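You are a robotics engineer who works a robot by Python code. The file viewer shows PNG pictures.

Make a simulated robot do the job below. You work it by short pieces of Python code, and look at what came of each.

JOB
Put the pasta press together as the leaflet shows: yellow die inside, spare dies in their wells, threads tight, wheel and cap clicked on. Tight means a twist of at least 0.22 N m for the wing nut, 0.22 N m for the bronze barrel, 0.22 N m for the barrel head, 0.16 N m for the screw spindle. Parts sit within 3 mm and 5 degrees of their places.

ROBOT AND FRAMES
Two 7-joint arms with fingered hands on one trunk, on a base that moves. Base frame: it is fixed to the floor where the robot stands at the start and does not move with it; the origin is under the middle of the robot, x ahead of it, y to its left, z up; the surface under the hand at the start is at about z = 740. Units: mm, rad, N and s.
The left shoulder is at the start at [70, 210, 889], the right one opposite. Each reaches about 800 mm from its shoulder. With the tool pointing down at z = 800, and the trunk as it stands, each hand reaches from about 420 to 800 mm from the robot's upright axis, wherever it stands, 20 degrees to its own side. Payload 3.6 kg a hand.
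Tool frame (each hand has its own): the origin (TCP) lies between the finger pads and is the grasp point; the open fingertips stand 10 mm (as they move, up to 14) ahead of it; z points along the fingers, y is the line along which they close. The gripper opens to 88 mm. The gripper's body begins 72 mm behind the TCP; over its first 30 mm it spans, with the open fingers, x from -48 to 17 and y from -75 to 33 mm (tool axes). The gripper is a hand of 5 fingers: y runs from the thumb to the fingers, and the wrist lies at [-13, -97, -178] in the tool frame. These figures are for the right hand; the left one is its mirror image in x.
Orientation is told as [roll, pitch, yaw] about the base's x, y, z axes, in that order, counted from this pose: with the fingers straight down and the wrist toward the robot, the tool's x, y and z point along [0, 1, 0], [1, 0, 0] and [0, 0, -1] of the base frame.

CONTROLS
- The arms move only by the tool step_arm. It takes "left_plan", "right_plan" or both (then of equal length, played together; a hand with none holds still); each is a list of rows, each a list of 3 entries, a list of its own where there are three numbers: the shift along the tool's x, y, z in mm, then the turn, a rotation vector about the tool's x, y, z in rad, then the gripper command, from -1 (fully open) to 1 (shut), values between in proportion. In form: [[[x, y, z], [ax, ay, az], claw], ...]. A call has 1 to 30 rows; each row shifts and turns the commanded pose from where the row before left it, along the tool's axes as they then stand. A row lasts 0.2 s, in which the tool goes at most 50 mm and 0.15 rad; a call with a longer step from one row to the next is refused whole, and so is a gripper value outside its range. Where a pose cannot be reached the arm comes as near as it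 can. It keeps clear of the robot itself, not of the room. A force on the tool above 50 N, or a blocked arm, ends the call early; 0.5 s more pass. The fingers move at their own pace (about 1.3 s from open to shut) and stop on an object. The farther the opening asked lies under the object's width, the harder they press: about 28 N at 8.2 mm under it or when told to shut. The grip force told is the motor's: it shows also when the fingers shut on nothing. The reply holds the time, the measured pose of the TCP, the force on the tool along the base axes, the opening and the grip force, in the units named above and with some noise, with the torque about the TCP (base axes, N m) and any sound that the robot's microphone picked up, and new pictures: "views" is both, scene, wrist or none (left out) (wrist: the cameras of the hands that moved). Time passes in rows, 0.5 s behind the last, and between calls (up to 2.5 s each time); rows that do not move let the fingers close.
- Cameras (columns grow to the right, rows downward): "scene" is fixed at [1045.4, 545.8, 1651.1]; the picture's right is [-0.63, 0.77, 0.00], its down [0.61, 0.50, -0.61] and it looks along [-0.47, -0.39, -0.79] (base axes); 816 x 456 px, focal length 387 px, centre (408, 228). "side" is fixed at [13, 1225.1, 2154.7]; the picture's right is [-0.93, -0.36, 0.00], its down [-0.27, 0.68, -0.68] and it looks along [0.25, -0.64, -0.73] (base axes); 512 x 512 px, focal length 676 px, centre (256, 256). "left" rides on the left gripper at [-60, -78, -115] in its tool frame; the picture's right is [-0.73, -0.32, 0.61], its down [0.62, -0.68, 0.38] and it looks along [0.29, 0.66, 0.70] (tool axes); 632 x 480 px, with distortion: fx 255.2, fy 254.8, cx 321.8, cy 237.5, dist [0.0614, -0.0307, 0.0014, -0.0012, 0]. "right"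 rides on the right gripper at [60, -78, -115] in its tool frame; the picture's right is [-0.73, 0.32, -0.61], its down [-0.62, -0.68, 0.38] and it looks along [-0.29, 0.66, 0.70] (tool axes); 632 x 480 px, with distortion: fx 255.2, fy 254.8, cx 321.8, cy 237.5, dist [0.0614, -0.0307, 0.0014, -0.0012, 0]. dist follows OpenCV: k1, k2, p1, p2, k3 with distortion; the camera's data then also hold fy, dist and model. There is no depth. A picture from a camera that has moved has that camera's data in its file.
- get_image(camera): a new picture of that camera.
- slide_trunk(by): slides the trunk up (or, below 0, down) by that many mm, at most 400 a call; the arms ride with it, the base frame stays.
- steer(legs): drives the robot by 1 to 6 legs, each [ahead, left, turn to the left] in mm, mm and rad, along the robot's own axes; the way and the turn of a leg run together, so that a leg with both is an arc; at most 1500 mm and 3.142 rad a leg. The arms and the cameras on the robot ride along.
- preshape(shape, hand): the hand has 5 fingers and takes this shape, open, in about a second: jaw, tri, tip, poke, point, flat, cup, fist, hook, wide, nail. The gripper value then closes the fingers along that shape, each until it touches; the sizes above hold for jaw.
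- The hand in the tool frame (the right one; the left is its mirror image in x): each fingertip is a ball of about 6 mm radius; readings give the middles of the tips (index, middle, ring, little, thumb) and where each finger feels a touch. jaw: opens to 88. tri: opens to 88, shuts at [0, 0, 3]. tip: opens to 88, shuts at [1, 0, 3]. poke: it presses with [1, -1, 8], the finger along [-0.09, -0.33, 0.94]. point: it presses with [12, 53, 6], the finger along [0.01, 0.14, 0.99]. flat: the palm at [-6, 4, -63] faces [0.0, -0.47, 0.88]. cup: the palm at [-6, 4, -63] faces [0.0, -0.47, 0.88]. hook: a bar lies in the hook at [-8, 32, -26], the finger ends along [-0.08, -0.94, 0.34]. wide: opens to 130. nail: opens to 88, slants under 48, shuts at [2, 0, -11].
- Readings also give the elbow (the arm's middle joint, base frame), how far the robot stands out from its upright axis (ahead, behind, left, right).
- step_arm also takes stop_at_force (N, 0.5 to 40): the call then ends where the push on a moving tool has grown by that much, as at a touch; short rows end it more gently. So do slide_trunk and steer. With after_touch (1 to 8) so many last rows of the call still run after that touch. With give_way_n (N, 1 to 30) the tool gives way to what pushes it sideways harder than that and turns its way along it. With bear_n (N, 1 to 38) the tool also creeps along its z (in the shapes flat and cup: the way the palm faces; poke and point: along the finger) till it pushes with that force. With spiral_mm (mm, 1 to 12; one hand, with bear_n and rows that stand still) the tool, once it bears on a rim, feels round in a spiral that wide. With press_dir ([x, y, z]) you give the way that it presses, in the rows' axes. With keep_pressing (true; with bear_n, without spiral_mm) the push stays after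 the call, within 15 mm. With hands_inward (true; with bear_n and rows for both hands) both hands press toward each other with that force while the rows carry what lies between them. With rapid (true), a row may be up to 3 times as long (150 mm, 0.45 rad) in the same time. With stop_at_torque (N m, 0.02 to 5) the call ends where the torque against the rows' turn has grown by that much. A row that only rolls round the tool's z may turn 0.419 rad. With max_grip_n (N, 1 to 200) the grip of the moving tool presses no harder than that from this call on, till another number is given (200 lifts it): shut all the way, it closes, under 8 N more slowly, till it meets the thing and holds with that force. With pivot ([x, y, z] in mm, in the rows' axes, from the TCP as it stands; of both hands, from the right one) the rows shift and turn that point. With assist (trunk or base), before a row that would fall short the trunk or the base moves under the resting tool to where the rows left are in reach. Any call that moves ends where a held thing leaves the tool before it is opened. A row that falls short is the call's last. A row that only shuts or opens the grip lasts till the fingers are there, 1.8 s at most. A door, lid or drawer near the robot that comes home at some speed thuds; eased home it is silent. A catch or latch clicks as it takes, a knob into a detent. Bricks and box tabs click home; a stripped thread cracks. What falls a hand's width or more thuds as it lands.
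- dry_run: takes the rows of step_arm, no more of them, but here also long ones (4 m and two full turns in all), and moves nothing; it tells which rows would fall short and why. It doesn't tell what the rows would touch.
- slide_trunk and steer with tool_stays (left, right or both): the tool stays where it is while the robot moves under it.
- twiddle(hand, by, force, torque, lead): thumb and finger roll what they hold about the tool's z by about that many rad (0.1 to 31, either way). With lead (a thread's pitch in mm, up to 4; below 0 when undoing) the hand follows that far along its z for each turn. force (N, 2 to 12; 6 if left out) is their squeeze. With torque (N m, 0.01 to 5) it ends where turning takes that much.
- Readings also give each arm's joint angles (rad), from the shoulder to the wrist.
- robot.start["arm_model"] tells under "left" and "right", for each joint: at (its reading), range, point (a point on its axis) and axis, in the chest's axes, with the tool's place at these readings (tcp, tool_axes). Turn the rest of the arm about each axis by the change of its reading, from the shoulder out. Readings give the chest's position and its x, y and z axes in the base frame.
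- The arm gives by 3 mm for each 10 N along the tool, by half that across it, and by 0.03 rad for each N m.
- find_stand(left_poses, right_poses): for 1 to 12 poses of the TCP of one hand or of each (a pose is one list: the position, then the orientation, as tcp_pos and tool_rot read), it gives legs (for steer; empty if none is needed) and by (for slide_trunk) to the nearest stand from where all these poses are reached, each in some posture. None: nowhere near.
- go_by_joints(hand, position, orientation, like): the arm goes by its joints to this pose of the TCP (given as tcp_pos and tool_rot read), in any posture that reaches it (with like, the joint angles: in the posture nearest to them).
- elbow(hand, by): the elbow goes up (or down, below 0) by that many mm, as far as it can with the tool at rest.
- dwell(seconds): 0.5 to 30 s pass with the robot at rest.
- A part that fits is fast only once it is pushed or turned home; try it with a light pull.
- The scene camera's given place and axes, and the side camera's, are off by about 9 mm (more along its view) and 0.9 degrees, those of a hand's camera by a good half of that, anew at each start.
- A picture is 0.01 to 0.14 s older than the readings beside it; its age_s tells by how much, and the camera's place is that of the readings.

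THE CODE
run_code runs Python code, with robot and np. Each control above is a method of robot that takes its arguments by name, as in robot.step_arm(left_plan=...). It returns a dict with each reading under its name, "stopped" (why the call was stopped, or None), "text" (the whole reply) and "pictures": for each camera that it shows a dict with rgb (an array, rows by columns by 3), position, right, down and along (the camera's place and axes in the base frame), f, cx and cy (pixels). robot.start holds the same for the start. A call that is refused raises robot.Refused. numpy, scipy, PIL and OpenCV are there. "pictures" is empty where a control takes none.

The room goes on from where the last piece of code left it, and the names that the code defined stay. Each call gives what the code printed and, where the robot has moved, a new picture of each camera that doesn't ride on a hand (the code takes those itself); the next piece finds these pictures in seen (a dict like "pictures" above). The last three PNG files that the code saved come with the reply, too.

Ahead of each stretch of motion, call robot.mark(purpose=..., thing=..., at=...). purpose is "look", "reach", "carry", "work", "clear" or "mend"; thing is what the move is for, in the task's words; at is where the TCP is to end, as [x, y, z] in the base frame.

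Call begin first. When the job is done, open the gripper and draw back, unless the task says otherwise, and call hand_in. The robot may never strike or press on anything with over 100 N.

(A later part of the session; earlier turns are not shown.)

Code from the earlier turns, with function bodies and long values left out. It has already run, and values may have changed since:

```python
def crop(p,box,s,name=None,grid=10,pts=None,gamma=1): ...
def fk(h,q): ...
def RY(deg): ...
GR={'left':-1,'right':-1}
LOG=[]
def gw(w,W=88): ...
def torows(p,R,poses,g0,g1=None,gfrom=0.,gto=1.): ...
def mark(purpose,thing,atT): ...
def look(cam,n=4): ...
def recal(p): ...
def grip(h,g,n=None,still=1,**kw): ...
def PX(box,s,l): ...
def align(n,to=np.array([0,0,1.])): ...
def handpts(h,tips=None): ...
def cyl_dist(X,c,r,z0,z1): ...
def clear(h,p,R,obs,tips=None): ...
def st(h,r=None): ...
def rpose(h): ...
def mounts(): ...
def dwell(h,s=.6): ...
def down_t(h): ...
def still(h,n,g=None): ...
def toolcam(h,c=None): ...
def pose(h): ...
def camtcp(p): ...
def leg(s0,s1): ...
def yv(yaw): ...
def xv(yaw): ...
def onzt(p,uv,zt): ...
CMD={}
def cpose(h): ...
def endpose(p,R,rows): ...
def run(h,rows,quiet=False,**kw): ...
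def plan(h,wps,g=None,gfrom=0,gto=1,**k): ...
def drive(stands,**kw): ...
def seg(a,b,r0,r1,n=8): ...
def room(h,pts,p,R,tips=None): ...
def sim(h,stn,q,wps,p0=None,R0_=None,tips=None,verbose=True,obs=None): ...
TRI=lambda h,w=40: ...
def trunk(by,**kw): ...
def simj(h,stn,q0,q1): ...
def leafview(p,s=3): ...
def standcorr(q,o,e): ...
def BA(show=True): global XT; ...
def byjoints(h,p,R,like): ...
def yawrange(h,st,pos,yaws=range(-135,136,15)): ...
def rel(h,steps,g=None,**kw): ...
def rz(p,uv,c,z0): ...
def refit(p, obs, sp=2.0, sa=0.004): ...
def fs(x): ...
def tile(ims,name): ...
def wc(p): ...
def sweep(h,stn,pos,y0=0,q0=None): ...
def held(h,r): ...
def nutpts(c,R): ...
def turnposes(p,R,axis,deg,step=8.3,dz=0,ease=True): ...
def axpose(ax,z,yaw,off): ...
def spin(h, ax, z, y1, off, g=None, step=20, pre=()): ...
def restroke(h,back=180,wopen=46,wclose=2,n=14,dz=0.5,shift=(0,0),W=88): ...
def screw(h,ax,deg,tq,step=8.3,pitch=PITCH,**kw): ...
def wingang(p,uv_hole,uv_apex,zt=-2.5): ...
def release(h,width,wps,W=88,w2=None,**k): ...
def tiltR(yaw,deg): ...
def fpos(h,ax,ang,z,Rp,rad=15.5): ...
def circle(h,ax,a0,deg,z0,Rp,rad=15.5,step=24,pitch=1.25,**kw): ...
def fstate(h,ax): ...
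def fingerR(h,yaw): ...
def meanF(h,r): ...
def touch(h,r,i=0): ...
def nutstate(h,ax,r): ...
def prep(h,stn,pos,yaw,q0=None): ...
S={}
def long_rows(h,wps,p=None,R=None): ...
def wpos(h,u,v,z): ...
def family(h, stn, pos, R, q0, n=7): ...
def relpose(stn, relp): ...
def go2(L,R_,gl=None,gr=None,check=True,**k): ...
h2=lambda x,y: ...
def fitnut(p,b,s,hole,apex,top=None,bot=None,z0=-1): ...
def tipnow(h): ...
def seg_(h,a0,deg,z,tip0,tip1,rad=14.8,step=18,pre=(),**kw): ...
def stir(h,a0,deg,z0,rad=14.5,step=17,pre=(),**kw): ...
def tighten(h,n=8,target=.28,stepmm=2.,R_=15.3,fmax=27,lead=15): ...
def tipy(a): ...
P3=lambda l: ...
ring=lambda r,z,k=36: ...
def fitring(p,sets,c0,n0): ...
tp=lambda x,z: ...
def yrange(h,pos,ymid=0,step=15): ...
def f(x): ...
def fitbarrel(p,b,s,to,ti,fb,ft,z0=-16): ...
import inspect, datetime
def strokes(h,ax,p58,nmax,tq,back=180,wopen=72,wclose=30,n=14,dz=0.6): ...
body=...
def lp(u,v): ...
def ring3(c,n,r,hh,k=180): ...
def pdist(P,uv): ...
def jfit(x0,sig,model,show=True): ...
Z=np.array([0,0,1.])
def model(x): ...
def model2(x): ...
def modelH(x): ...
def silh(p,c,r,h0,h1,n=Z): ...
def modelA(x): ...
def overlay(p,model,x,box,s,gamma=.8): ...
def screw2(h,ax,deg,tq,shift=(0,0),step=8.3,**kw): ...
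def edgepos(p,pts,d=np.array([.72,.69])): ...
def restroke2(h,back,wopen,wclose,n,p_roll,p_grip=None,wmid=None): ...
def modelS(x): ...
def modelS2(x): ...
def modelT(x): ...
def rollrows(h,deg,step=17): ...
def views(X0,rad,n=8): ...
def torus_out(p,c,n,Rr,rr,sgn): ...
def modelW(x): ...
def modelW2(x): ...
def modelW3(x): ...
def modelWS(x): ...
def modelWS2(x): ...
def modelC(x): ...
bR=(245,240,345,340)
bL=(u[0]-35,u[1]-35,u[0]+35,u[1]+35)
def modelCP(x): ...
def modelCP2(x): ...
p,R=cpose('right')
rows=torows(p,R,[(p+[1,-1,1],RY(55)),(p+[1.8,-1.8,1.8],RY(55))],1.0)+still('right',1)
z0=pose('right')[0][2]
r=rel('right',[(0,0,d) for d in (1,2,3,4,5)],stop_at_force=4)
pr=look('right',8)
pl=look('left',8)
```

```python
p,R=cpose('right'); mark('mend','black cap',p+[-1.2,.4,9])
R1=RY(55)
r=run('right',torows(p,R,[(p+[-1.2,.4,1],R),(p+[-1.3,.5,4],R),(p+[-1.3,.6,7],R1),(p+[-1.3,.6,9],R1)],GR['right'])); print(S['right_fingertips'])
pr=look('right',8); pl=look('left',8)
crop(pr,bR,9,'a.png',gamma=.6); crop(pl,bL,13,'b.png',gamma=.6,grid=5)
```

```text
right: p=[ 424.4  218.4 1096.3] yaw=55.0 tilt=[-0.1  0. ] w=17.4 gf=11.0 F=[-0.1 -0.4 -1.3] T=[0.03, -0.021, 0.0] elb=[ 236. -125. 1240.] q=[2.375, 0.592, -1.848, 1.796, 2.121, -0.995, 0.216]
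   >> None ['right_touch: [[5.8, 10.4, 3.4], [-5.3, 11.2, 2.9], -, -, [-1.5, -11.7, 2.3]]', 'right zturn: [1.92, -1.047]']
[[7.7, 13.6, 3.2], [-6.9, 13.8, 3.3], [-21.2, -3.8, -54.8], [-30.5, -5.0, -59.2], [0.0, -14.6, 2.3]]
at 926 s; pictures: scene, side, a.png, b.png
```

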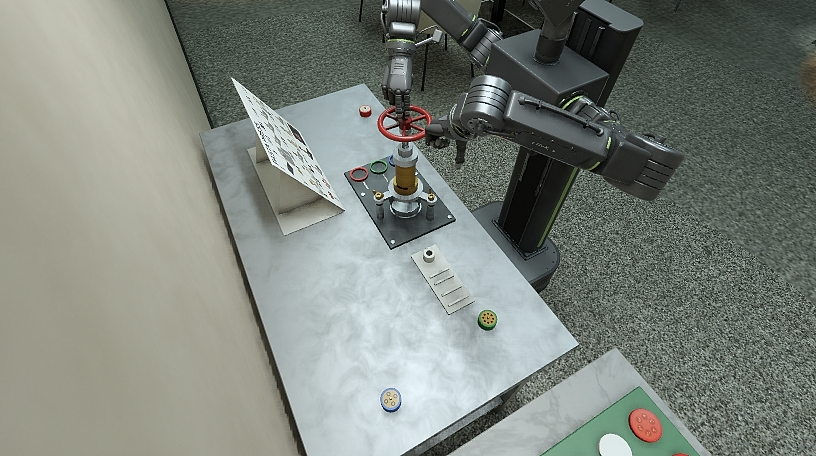

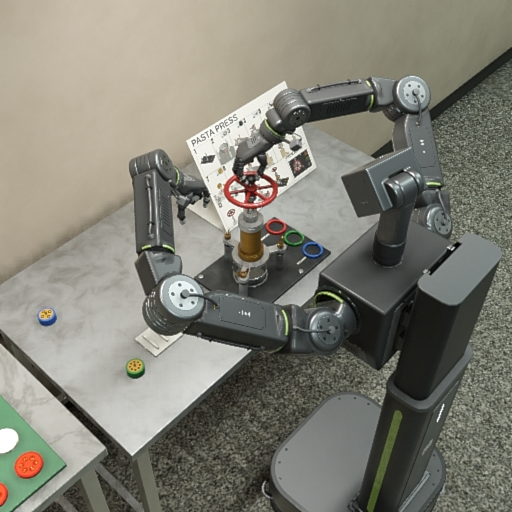

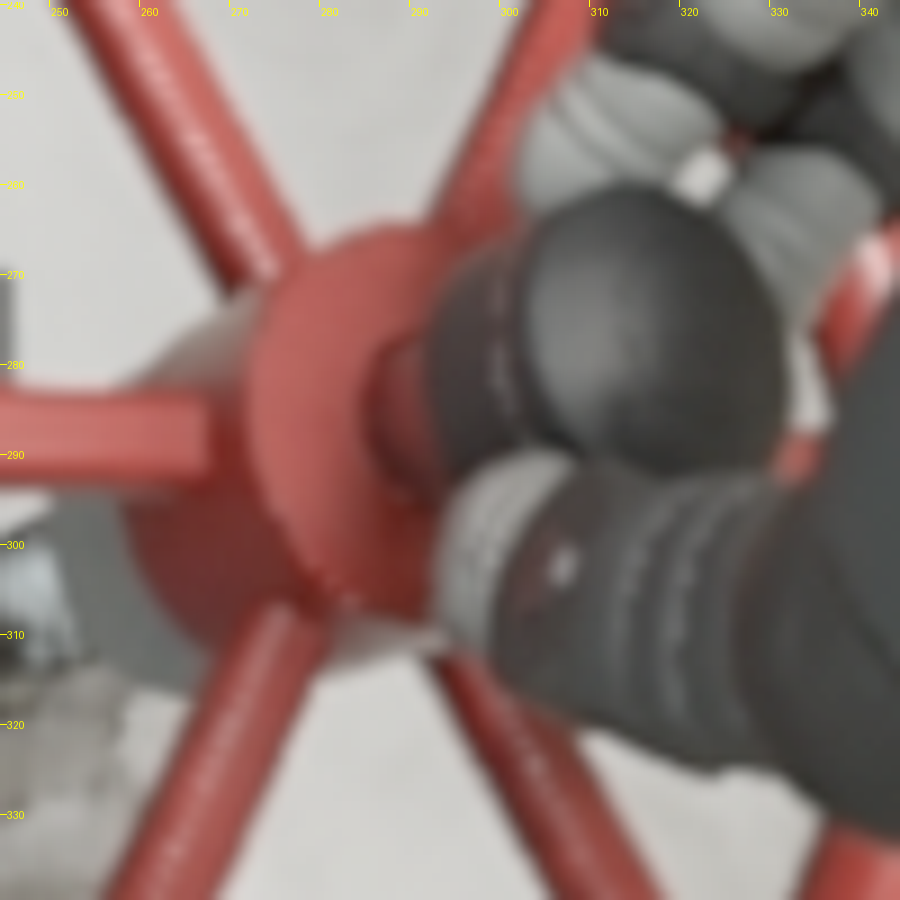

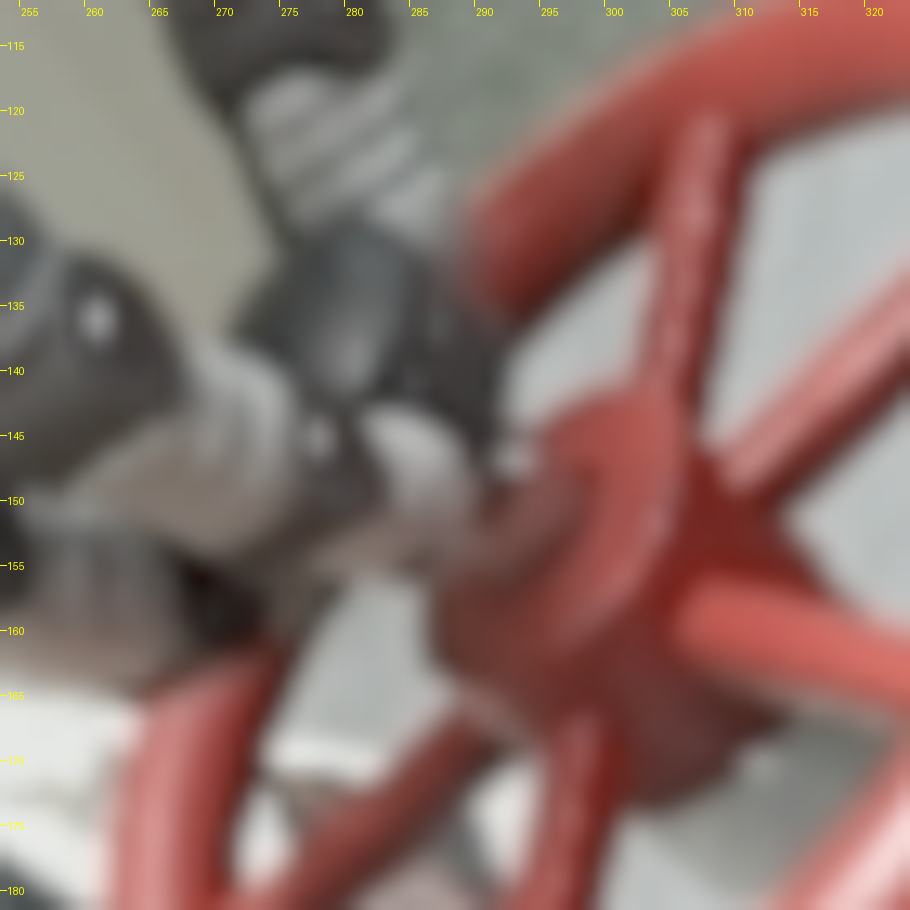

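```python
print([(i,p['t'],p['rgb'].shape,p['position'].round()) for i,p in enumerate(LOG) if p['t']>893])
iL=[i for i,p in enumerate(LOG) if abs(p['t']-895)<.6][0]
crop(LOG[iL],(285,232,365,312),12,'a.png',gamma=.6,grid=5)
iR=[i for i,p in enumerate(LOG) if abs(p['t']-921)<.7][0]
crop(LOG[iR],(262,250,342,330),12,'b.png',gamma=.5,grid=5)
print(iL,iR)
```

```text
[(223, 894.8, (480, 632, 3), array([ 326.,  216., 1175.])), (224, 894.8, (480, 632, 3), array([ 396.,  -78., 1182.])), (225, 896.5, (480, 632, 3), array([ 397.,  -79., 1182.])), (226, 901.4, (480, 632, 3), array([ 393., -130.,  908.])), (227, 904.8, (480, 632, 3), array([ 394., -126.,  874.])), (228, 909.5, (480, 632, 3), array([ 330.,  189., 1224.])), (229, 909.5, (480, 632, 3), array([ 362.,  485., 1224.])), (230, 912.2, (480, 632, 3), array([ 328.,  187., 1209.])), (231, 912.2, (480, 632, 3), array([ 362.,  485., 1224.])), (232, 914.6, (480, 632, 3), array([ 328.,  187., 1206.])), (233, 914.6, (480, 632, 3), array([ 362.,  485., 1224.])), (234, 916.8, (480, 632, 3), array([ 324.,  188., 1206.])), (235, 916.8, (480, 632, 3), array([ 362.,  484., 1226.])), (236, 919.3, (480, 632, 3), array([ 327.,  189., 1209.])), (237, 919.3, (480, 632, 3), array([ 362.,  485., 1224.])), (238, 921.4, (480, 632, 3), array([ 328.,  188., 1210.])), (239, 921.4, (480, 632, 3), array([ 361.,  484., 1224.])), (240, 924.6, (480, 632, 3), array([ 330.,  187., 1213.])), (241, 924.6, (480, 632, 3), array([ 361.,  484., 1224.])), (242, 925.9, (480, 632, 3), array([ 328.,  185., 1219.])), (243, 925.9, (480, 632, 3), array([ 361.,  484., 1223.]))]
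223 238
at 926 s; pictures: a.png, b.png
```

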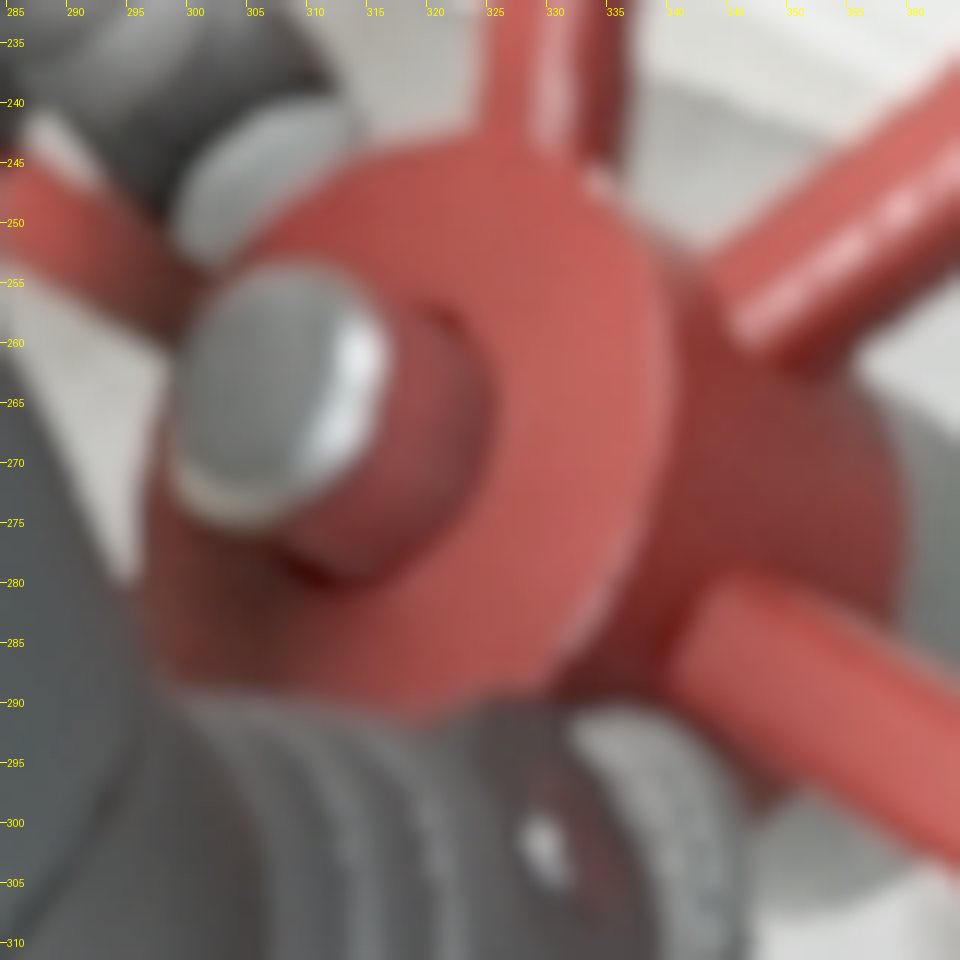

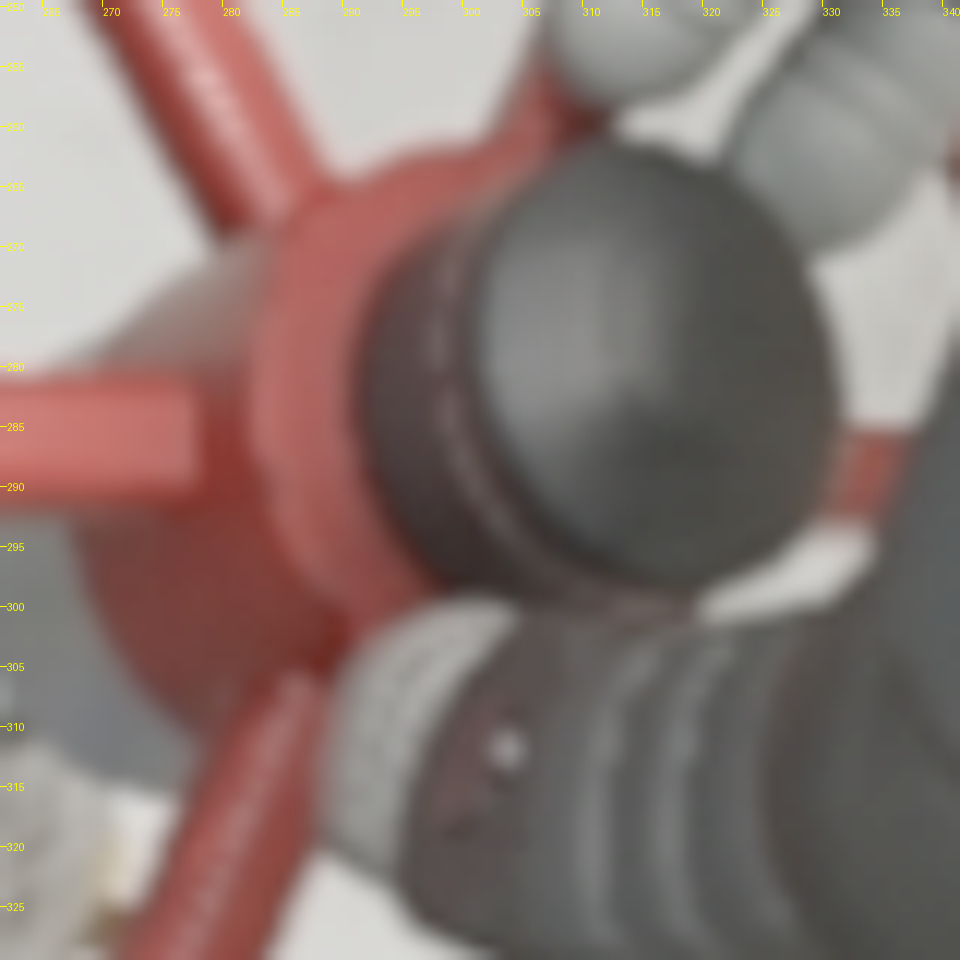

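```python
CR_top=PX(bR,9,[(625,183),(565,207),(527,285),(530,375),(565,440),(700,207),(760,280),(790,370),(785,440)])
CR_bot=PX(bR,9,[(465,262),(432,315),(424,385),(440,470)])
HR_top=PX(bR,9,[(400,219),(325,242),(268,310),(246,400),(265,500),(310,580),(380,622),(420,622)])
HR_bot=PX(bR,9,[(120,515),(142,590),(200,655)])
PR_b=PX(bR,9,[(392,343),(364,400),(378,470),(420,510)])
CL_top=PX(bL,13,[(355,220),(402,245),(405,305),(370,380),(270,275),(235,325)])
CL_bot=PX(bL,13,[(512,355),(508,410),(482,465)])
def modelCP3(x):
    return modelCP2(x)+[(pr,PR_b,ring3(np.array([x['ha'],x['hl'],x['hz']]),Z,6.3,.5))]
x=jfit(dict(ha=426,hl=221,hz=1070,da=0,dl=0,gap=13,ta=0,tl=0,oa=0,ol=-3,oz=-1,r=11.84,h=12.3),dict(hz=2,ta=3,tl=3,oa=4,ol=4,oz=4,r=.15,h=.3),modelCP3)
```

```text
ha=426.38±0.52  hl=222.53±0.27  hz=1069.65±0.96  da=1.39±0.36  dl=-2.02±0.26  gap=15.04±0.38  ta=1.35±0.91  tl=2.67±0.87  oa=-1.99±0.71  ol=-10.41±2.24  oz=-1.80±1.41  r=11.88±0.12  h=12.51±0.24 | rms px 0.41
at 926 s; pictures: none, as the robot has not moved
```

```python
p,R=pose('right'); CMD.pop('right',None); mark('work','black cap',[423,220.4,1083])
bot=p+[0,0,-11]; A=align(np.array([np.radians(.9),np.radians(1.6),1])); p1=bot+A@(p-bot)+[-1.3,1.9,0]; R1=A@R
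poses=[(p1+[0,0,-d],R1) for d in (.5,2.5,4.5,6.5,8.5,10.5,12,13.5,15,16.5,18,19.5,21,22.5)]
r=run('right',torows(p,R,poses,GR['right']),stop_at_force=16); print(S['right_fingertips'])
pr=look('right',8); pl=look('left',8)
tile([crop(pr,bR,7,gamma=.6),crop(pl,bL,10,gamma=.6,grid=5)],'a.png')
```

```text
right: p=[ 422.8  220.1 1082.3] yaw=54.8 tilt=[1.  1.9] w=18.4 gf=11.6 F=[-0.6  0.1  3.7] T=[-0.017, 0.015, 0.02] elb=[ 235. -130. 1234.] q=[2.356, 0.62, -1.855, 1.859, 2.065, -0.927, 0.258]
   >> stopped in row 14 (right hand): the force on the tool changed by as much as was asked; the commanded pose now lies on the row's line, as far along as the tool got ['right_touch: [[5.3, 10.0, 3.0], [-5.2, 10.1, 2.9], -, -, [-0.2, -12.5, 1.6]]', 'right zturn: [1.92, -1.047]', "stopped in row 14 (right hand): the force on the tool changed by as much as was asked; the commanded pose now lies on the row's line, as far along as the tool got"]
[[7.7, 13.6, 3.2], [-6.9, 13.8, 3.3], [-21.2, -3.8, -54.8], [-30.5, -5.0, -59.2], [-0.1, -15.7, 1.9]]
at 930 s; pictures: scene, side, a.png
```

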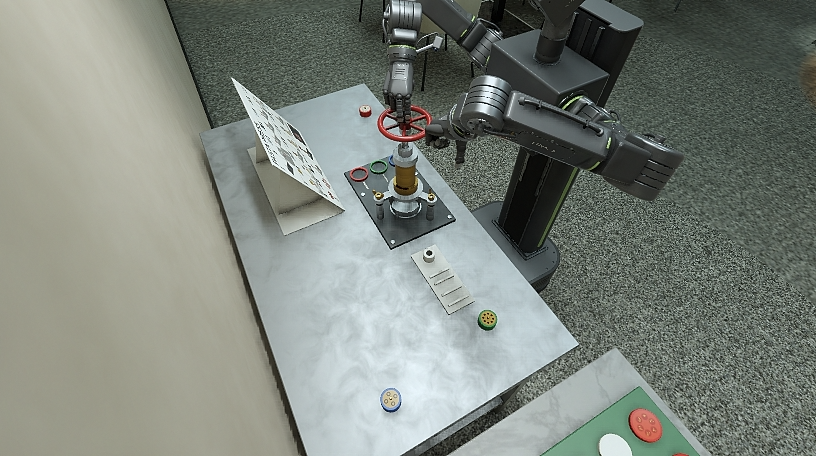

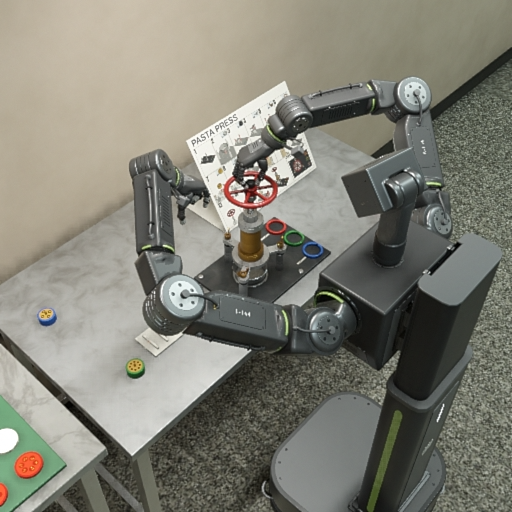

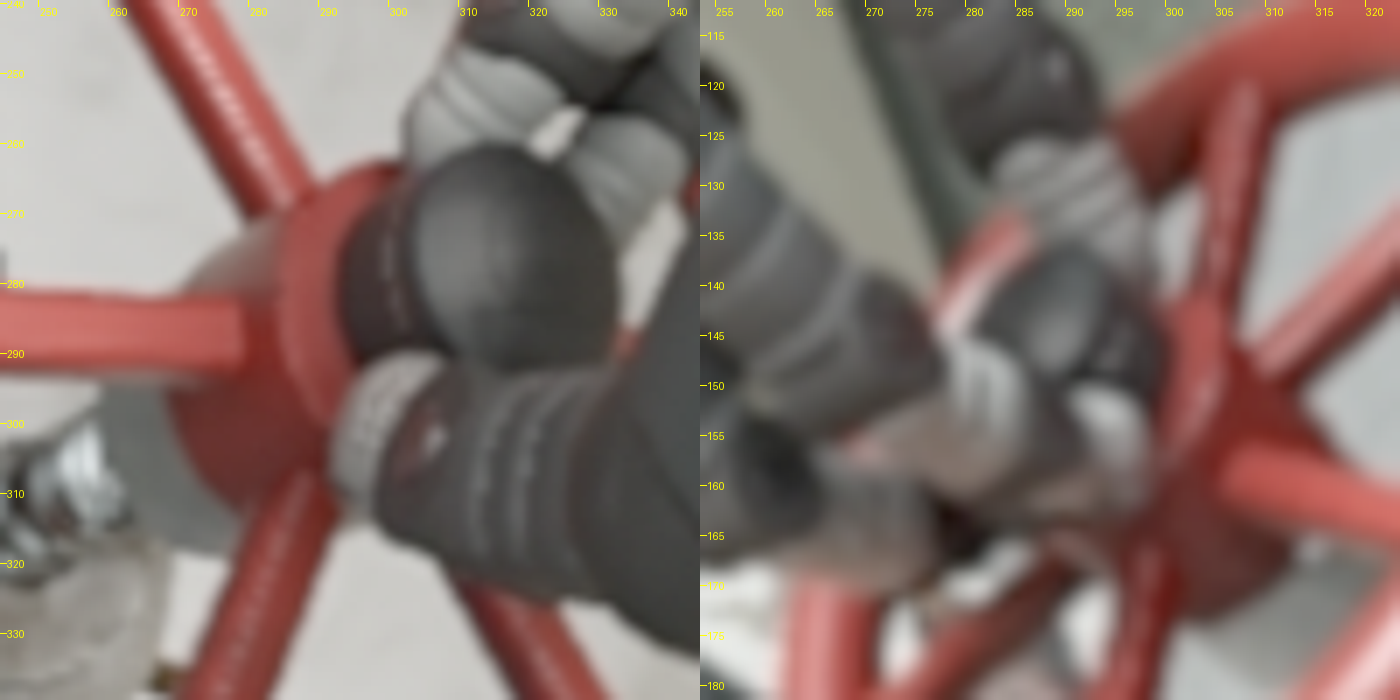

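```python
p,R=cpose('right'); mark('work','black cap',[423.3,220.3,1096])
rows=still('right',1,gw(32))+torows(p,R,[(np.array([423.3,220.3,1093]),RY(55)),(np.array([423.3,220.3,1104]),RY(55))],gw(32))+still('right',1,gw(32))+still('right',1,1.0)
r=run('right',rows,max_grip_n=14); print(S['right_fingertips'])
pr=look('right',8); pl=look('left',8)
tile([crop(pr,bR,7,gamma=.6),crop(pl,bL,10,gamma=.6,grid=5)],'a.png')
```

```text
right: p=[ 422.9  222.2 1103.5] yaw=54.8 tilt=[-0.2 -0.3] w=0.1 gf=14.0 F=[ 0.9 -0.5  0.2] T=[0.019, 0.007, 0.02] elb=[ 236. -121. 1242.] q=[2.368, 0.579, -1.819, 1.777, 2.119, -1.026, 0.227]
   >> None ['right_mean force: [-0.03, -0.05, 0.18]', 'right zturn: [1.92, -1.047]', 'heard: snap']
[[7.1, 2.4, 3.1], [-8.5, -0.1, 1.8], [-21.2, -6.3, -48.9], [-30.3, -7.0, -54.3], [0.5, -0.7, 1.0]]
at 933 s; pictures: scene, side, a.png
```

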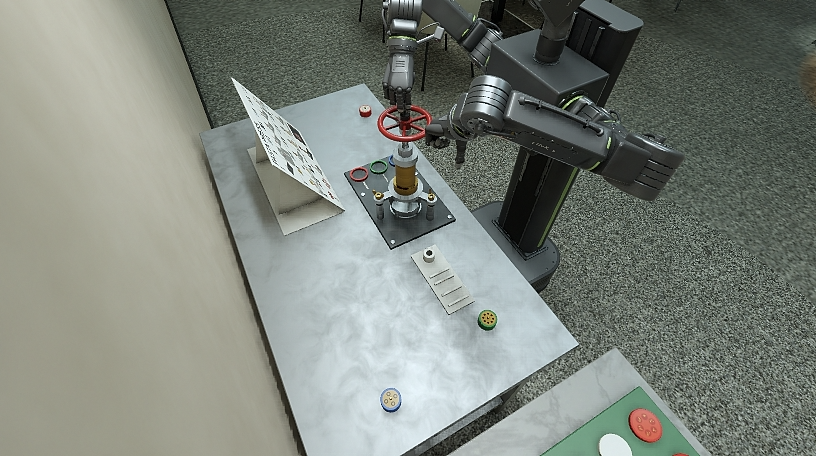

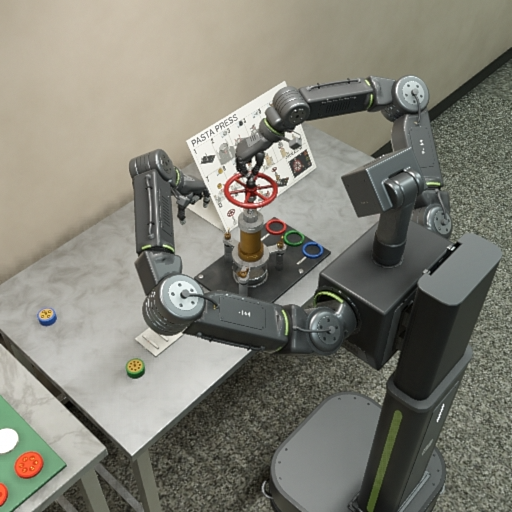

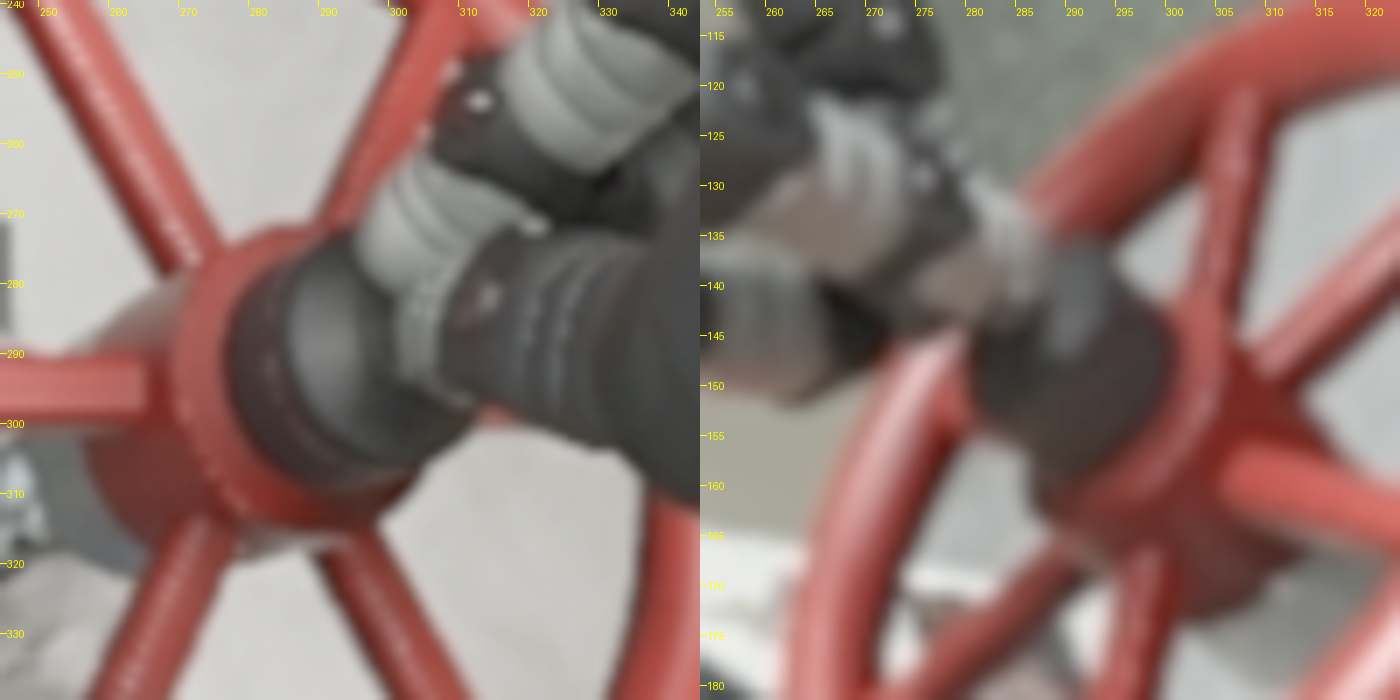

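```python
plq=pl; prq=pr
CMD.pop('right',None)
r=rel('right',[(.6,-1.2,-d) for d in (2,4,6,8,10,12,14,16)],stop_at_force=20); print(S['right_fingertips'])
pr=look('right',8); pl=look('left',8)
tile([crop(q,(275,125,325,175),14,gamma=.55,grid=5) for q in (LOG[239],plq,pl)],'a.png')
```

```text
right: p=[ 423.2  219.8 1101.8] yaw=54.8 tilt=[-0.2 -0.2] w=0.1 gf=13.8 F=[0.1 1.  2.5] T=[0.013, -0.006, 0.0] elb=[ 239. -121. 1237.] q=[2.358, 0.585, -1.81, 1.778, 2.108, -1.028, 0.227]
   >> stopped in row 8 (right hand): the force on the tool changed by as much as was asked; the commanded pose now lies on the row's line, as far along as the tool got ['right zturn: [1.92, -1.047]', "stopped in row 8 (right hand): the force on the tool changed by as much as was asked; the commanded pose now lies on the row's line, as far along as the tool got"]
[[5.4, 0.9, 3.4], [-8.5, -0.1, 1.8], [-21.6, -3.7, -55.4], [-30.7, -4.4, -58.6], [-1.1, 0.3, 1.2]]
at 936 s; pictures: scene, side
```

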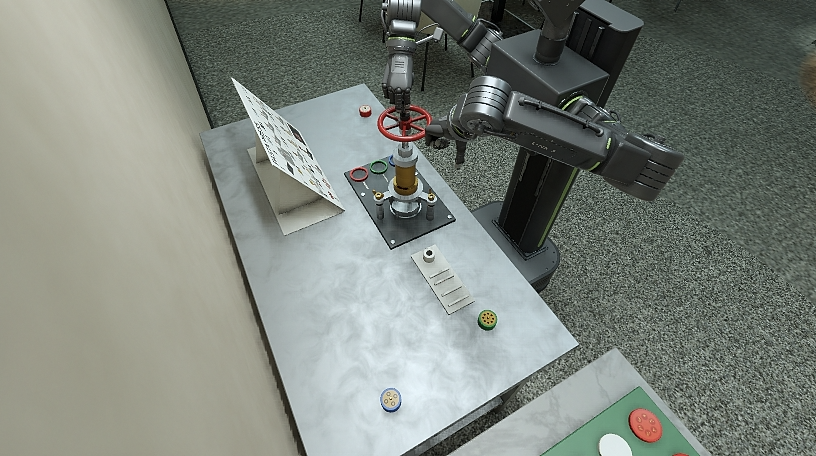

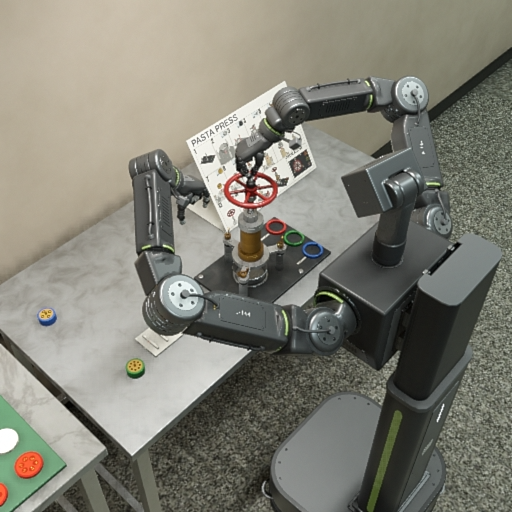

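```python
tile([crop(q,(275,125,325,175),11,gamma=.55,grid=5) for q in (LOG[239],plq,pl)],'c.png')
```

```text
at 936 s; pictures: c.png
```

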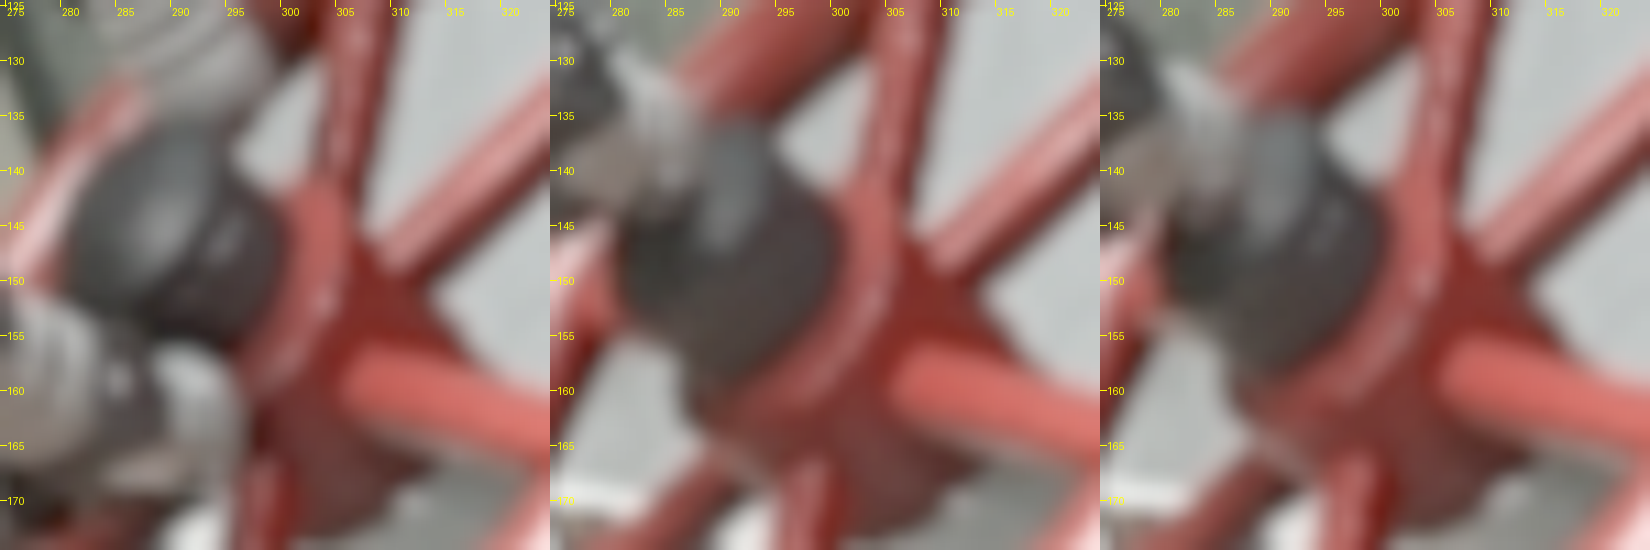

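```python
p,R=cpose('right'); CMD.pop('right',None); mark('work','black cap',[423.3,220,1086])
rows=torows(p,R,[(p+[0,0,4],R)],1.0)+still('right',1,gw(34))
rows+=torows(p+[0,0,4],R,[(p+[0,0,-6],R),(p+[0,0,-13],R),(p+[0,0,-16],R)],gw(34))+still('right',3,gw(4))
r=run('right',rows,max_grip_n=11); print(S['right_fingertips'])
pl1=look('left',8); z0=pose('right')[0][2]
if held('right',r):
    r=rel('right',[(0,0,d) for d in (1,2,3,4,5,6)],stop_at_force=4); print('up',pose('right')[0][2]-z0)
pl=look('left',8); pr=look('right',6)
tile([crop(q,(275,125,325,175),11,gamma=.55,grid=5) for q in (pl1,pl)]+[crop(pr,bR,5,gamma=.6)],'d.png')
```

```text
right: p=[ 424.   219.5 1084.7] yaw=54.8 tilt=[-0.3 -0.3] w=14.1 gf=7.7 F=[ 1.2 -1.   0.7] T=[0.009, 0.004, -0.03] elb=[ 242. -126. 1234.] q=[2.335, 0.597, -1.824, 1.822, 2.068, -0.995, 0.253]
   >> None ['right_mean force: [0.88, 0.57, 0.77]', 'right_touch: [[6.8, 10.4, 4.1], [-4.7, 9.6, 3.2], -, -, [-0.5, -12.4, 1.9]]', 'right zturn: [1.92, -1.047]']
[[8.3, 13.2, 4.9], [-7.4, 12.8, 2.4], [-20.9, -5.9, -51.7], [-30.3, -6.8, -55.9], [-0.3, -16.1, 3.5]]
right: p=[ 424.8  219.3 1085.4] yaw=54.8 tilt=[-0.3 -0.3] w=13.5 gf=10.8 F=[-0.1 -0.9 -3. ] T=[0.009, -0.05, -0.05] elb=[ 242. -126. 1234.] q=[2.335, 0.597, -1.82, 1.82, 2.068, -0.997, 0.255]
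   >> stopped in row 5 (right hand): the force on the tool changed by as much as was asked; the commanded pose now lies on the row's line, as far along as the tool got ['right_touch: [[7.5, 9.2, 3.8], [-5.0, 9.6, 3.7], -, -, [-0.5, -12.1, 2.1]]', 'right zturn: [1.92, -1.047]', "stopped in row 5 (right hand): the force on the tool changed by as much as was asked; the commanded pose now lies on the row's line, as far along as the tool got"]
up 0.7209435673948974
at 941 s; pictures: scene, side, d.png
```

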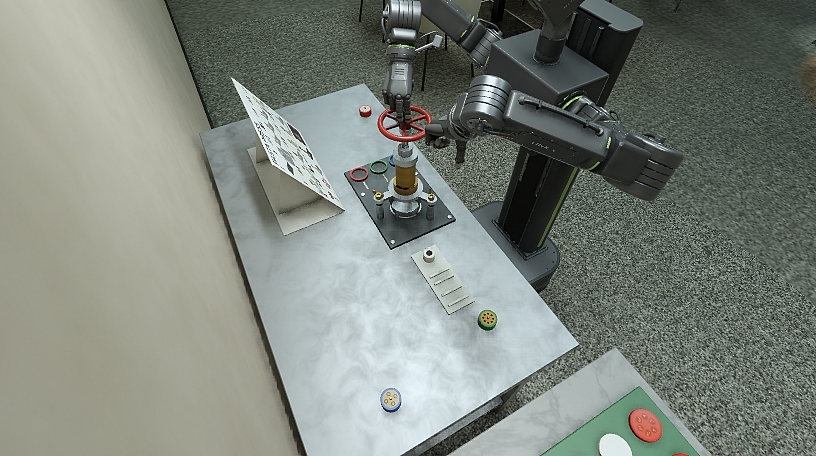

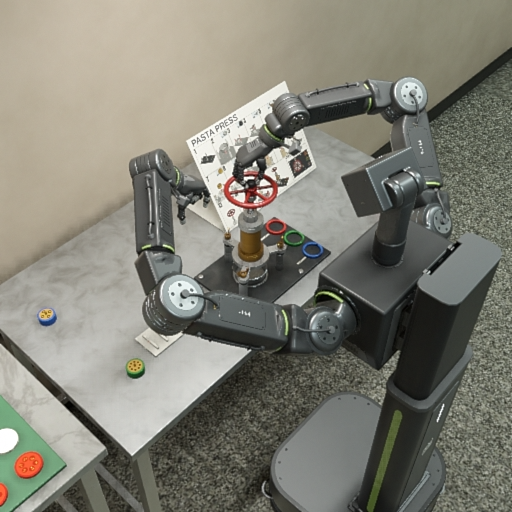

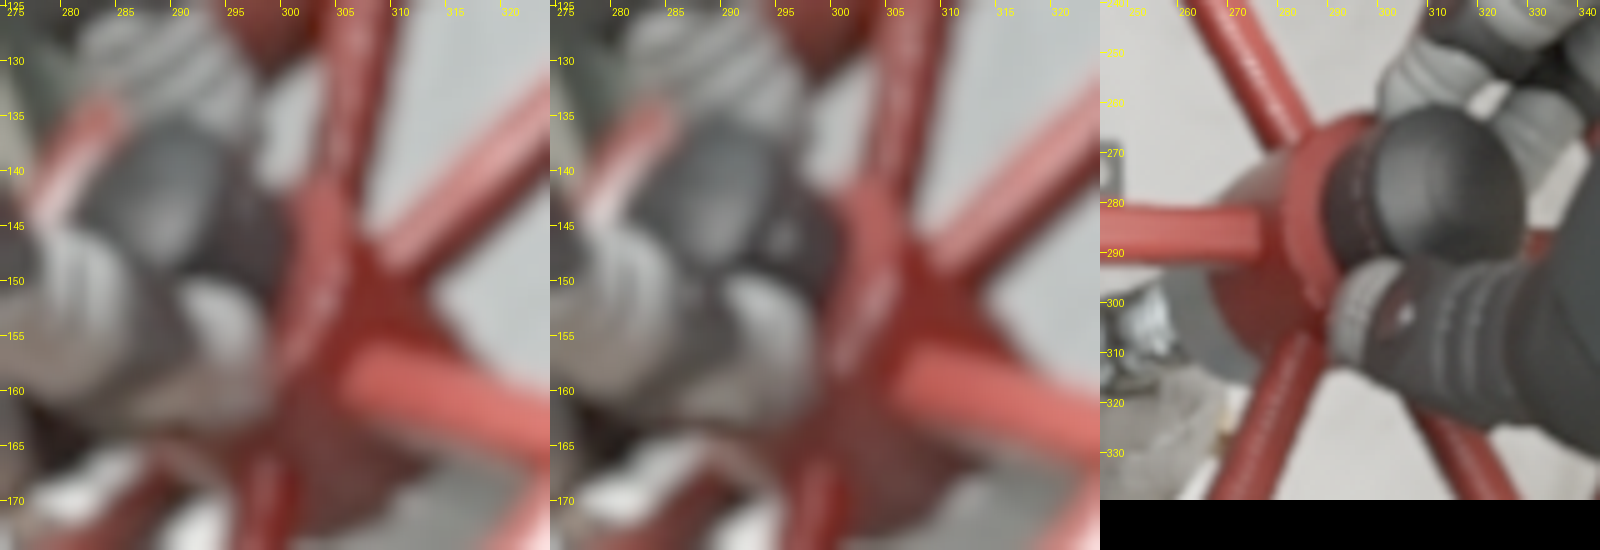

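```python
import linecache,re
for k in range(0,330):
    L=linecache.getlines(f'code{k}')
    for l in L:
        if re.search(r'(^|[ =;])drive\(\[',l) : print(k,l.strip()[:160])
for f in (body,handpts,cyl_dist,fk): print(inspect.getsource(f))
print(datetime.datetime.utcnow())
```

```text
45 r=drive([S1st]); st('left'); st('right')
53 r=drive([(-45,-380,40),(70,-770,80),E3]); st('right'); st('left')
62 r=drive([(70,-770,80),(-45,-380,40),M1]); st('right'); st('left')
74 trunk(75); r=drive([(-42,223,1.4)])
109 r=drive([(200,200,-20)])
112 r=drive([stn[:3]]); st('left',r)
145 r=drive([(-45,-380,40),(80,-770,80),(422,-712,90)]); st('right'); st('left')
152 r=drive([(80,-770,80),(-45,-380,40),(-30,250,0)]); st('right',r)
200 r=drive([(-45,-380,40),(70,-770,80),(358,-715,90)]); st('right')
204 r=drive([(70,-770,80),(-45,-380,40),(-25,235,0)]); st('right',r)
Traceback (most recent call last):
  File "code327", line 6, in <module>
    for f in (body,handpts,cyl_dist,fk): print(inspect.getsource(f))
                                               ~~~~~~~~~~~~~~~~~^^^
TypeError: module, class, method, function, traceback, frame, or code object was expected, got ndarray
at 941 s; pictures: none, as the robot has not moved
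```

```python
import ast
defs={}
for k in range(0,330):
    src=''.join(linecache.getlines(f'code{k}'))
    try: T_=ast.parse(src)
    except Exception: continue
    for n_ in T_.body:
        if isinstance(n_,ast.FunctionDef): defs[n_.name]=ast.get_source_segment(src,n_)
bad=[n_ for n_ in defs if not callable(globals().get(n_))]; print('overwritten',bad)
for n_ in bad: exec(defs[n_],globals())
for n_ in ('body','handpts','cyl_dist','fk'): print(defs[n_])
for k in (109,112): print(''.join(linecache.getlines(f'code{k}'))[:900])
```

```text
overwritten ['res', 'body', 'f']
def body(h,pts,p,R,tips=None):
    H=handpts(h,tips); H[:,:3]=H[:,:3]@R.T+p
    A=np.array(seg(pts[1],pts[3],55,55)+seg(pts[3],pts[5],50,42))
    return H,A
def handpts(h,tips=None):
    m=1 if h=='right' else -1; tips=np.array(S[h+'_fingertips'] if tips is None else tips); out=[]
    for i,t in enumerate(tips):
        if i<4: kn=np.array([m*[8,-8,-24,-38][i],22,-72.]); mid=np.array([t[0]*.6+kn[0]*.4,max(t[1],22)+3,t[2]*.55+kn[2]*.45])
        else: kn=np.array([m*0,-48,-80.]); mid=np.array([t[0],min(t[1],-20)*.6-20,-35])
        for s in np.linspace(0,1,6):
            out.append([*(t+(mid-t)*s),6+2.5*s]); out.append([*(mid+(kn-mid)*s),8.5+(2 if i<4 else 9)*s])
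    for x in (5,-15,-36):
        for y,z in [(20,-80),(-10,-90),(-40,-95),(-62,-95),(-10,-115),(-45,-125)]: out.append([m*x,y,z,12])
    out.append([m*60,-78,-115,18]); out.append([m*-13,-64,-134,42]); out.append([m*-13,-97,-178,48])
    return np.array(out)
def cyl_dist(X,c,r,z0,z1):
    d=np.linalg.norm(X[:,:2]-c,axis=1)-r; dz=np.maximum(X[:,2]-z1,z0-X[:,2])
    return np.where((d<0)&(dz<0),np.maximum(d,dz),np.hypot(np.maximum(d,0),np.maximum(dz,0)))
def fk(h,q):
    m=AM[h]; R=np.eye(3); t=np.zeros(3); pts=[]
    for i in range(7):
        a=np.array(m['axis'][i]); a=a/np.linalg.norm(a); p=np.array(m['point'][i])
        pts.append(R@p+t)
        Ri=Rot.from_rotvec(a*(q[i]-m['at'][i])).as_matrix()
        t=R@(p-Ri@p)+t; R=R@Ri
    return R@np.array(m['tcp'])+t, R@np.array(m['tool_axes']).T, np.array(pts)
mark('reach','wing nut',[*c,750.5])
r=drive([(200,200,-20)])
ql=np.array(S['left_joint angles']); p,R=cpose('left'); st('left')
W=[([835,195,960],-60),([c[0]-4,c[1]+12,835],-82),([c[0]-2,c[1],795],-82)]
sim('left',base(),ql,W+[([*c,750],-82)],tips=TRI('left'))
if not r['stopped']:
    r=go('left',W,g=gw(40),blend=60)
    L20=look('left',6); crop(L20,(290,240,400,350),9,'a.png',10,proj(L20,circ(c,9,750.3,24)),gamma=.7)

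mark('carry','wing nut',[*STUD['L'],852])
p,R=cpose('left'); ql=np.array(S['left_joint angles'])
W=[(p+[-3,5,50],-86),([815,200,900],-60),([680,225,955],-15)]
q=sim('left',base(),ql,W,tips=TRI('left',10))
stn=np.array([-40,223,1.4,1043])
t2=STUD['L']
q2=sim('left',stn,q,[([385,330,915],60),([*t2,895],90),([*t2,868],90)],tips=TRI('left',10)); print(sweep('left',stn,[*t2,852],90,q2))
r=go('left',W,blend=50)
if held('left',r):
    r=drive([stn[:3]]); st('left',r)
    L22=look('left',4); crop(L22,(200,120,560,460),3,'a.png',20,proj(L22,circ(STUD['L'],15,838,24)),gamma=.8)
at 941 s; pictures: none, as the robot has not moved
```

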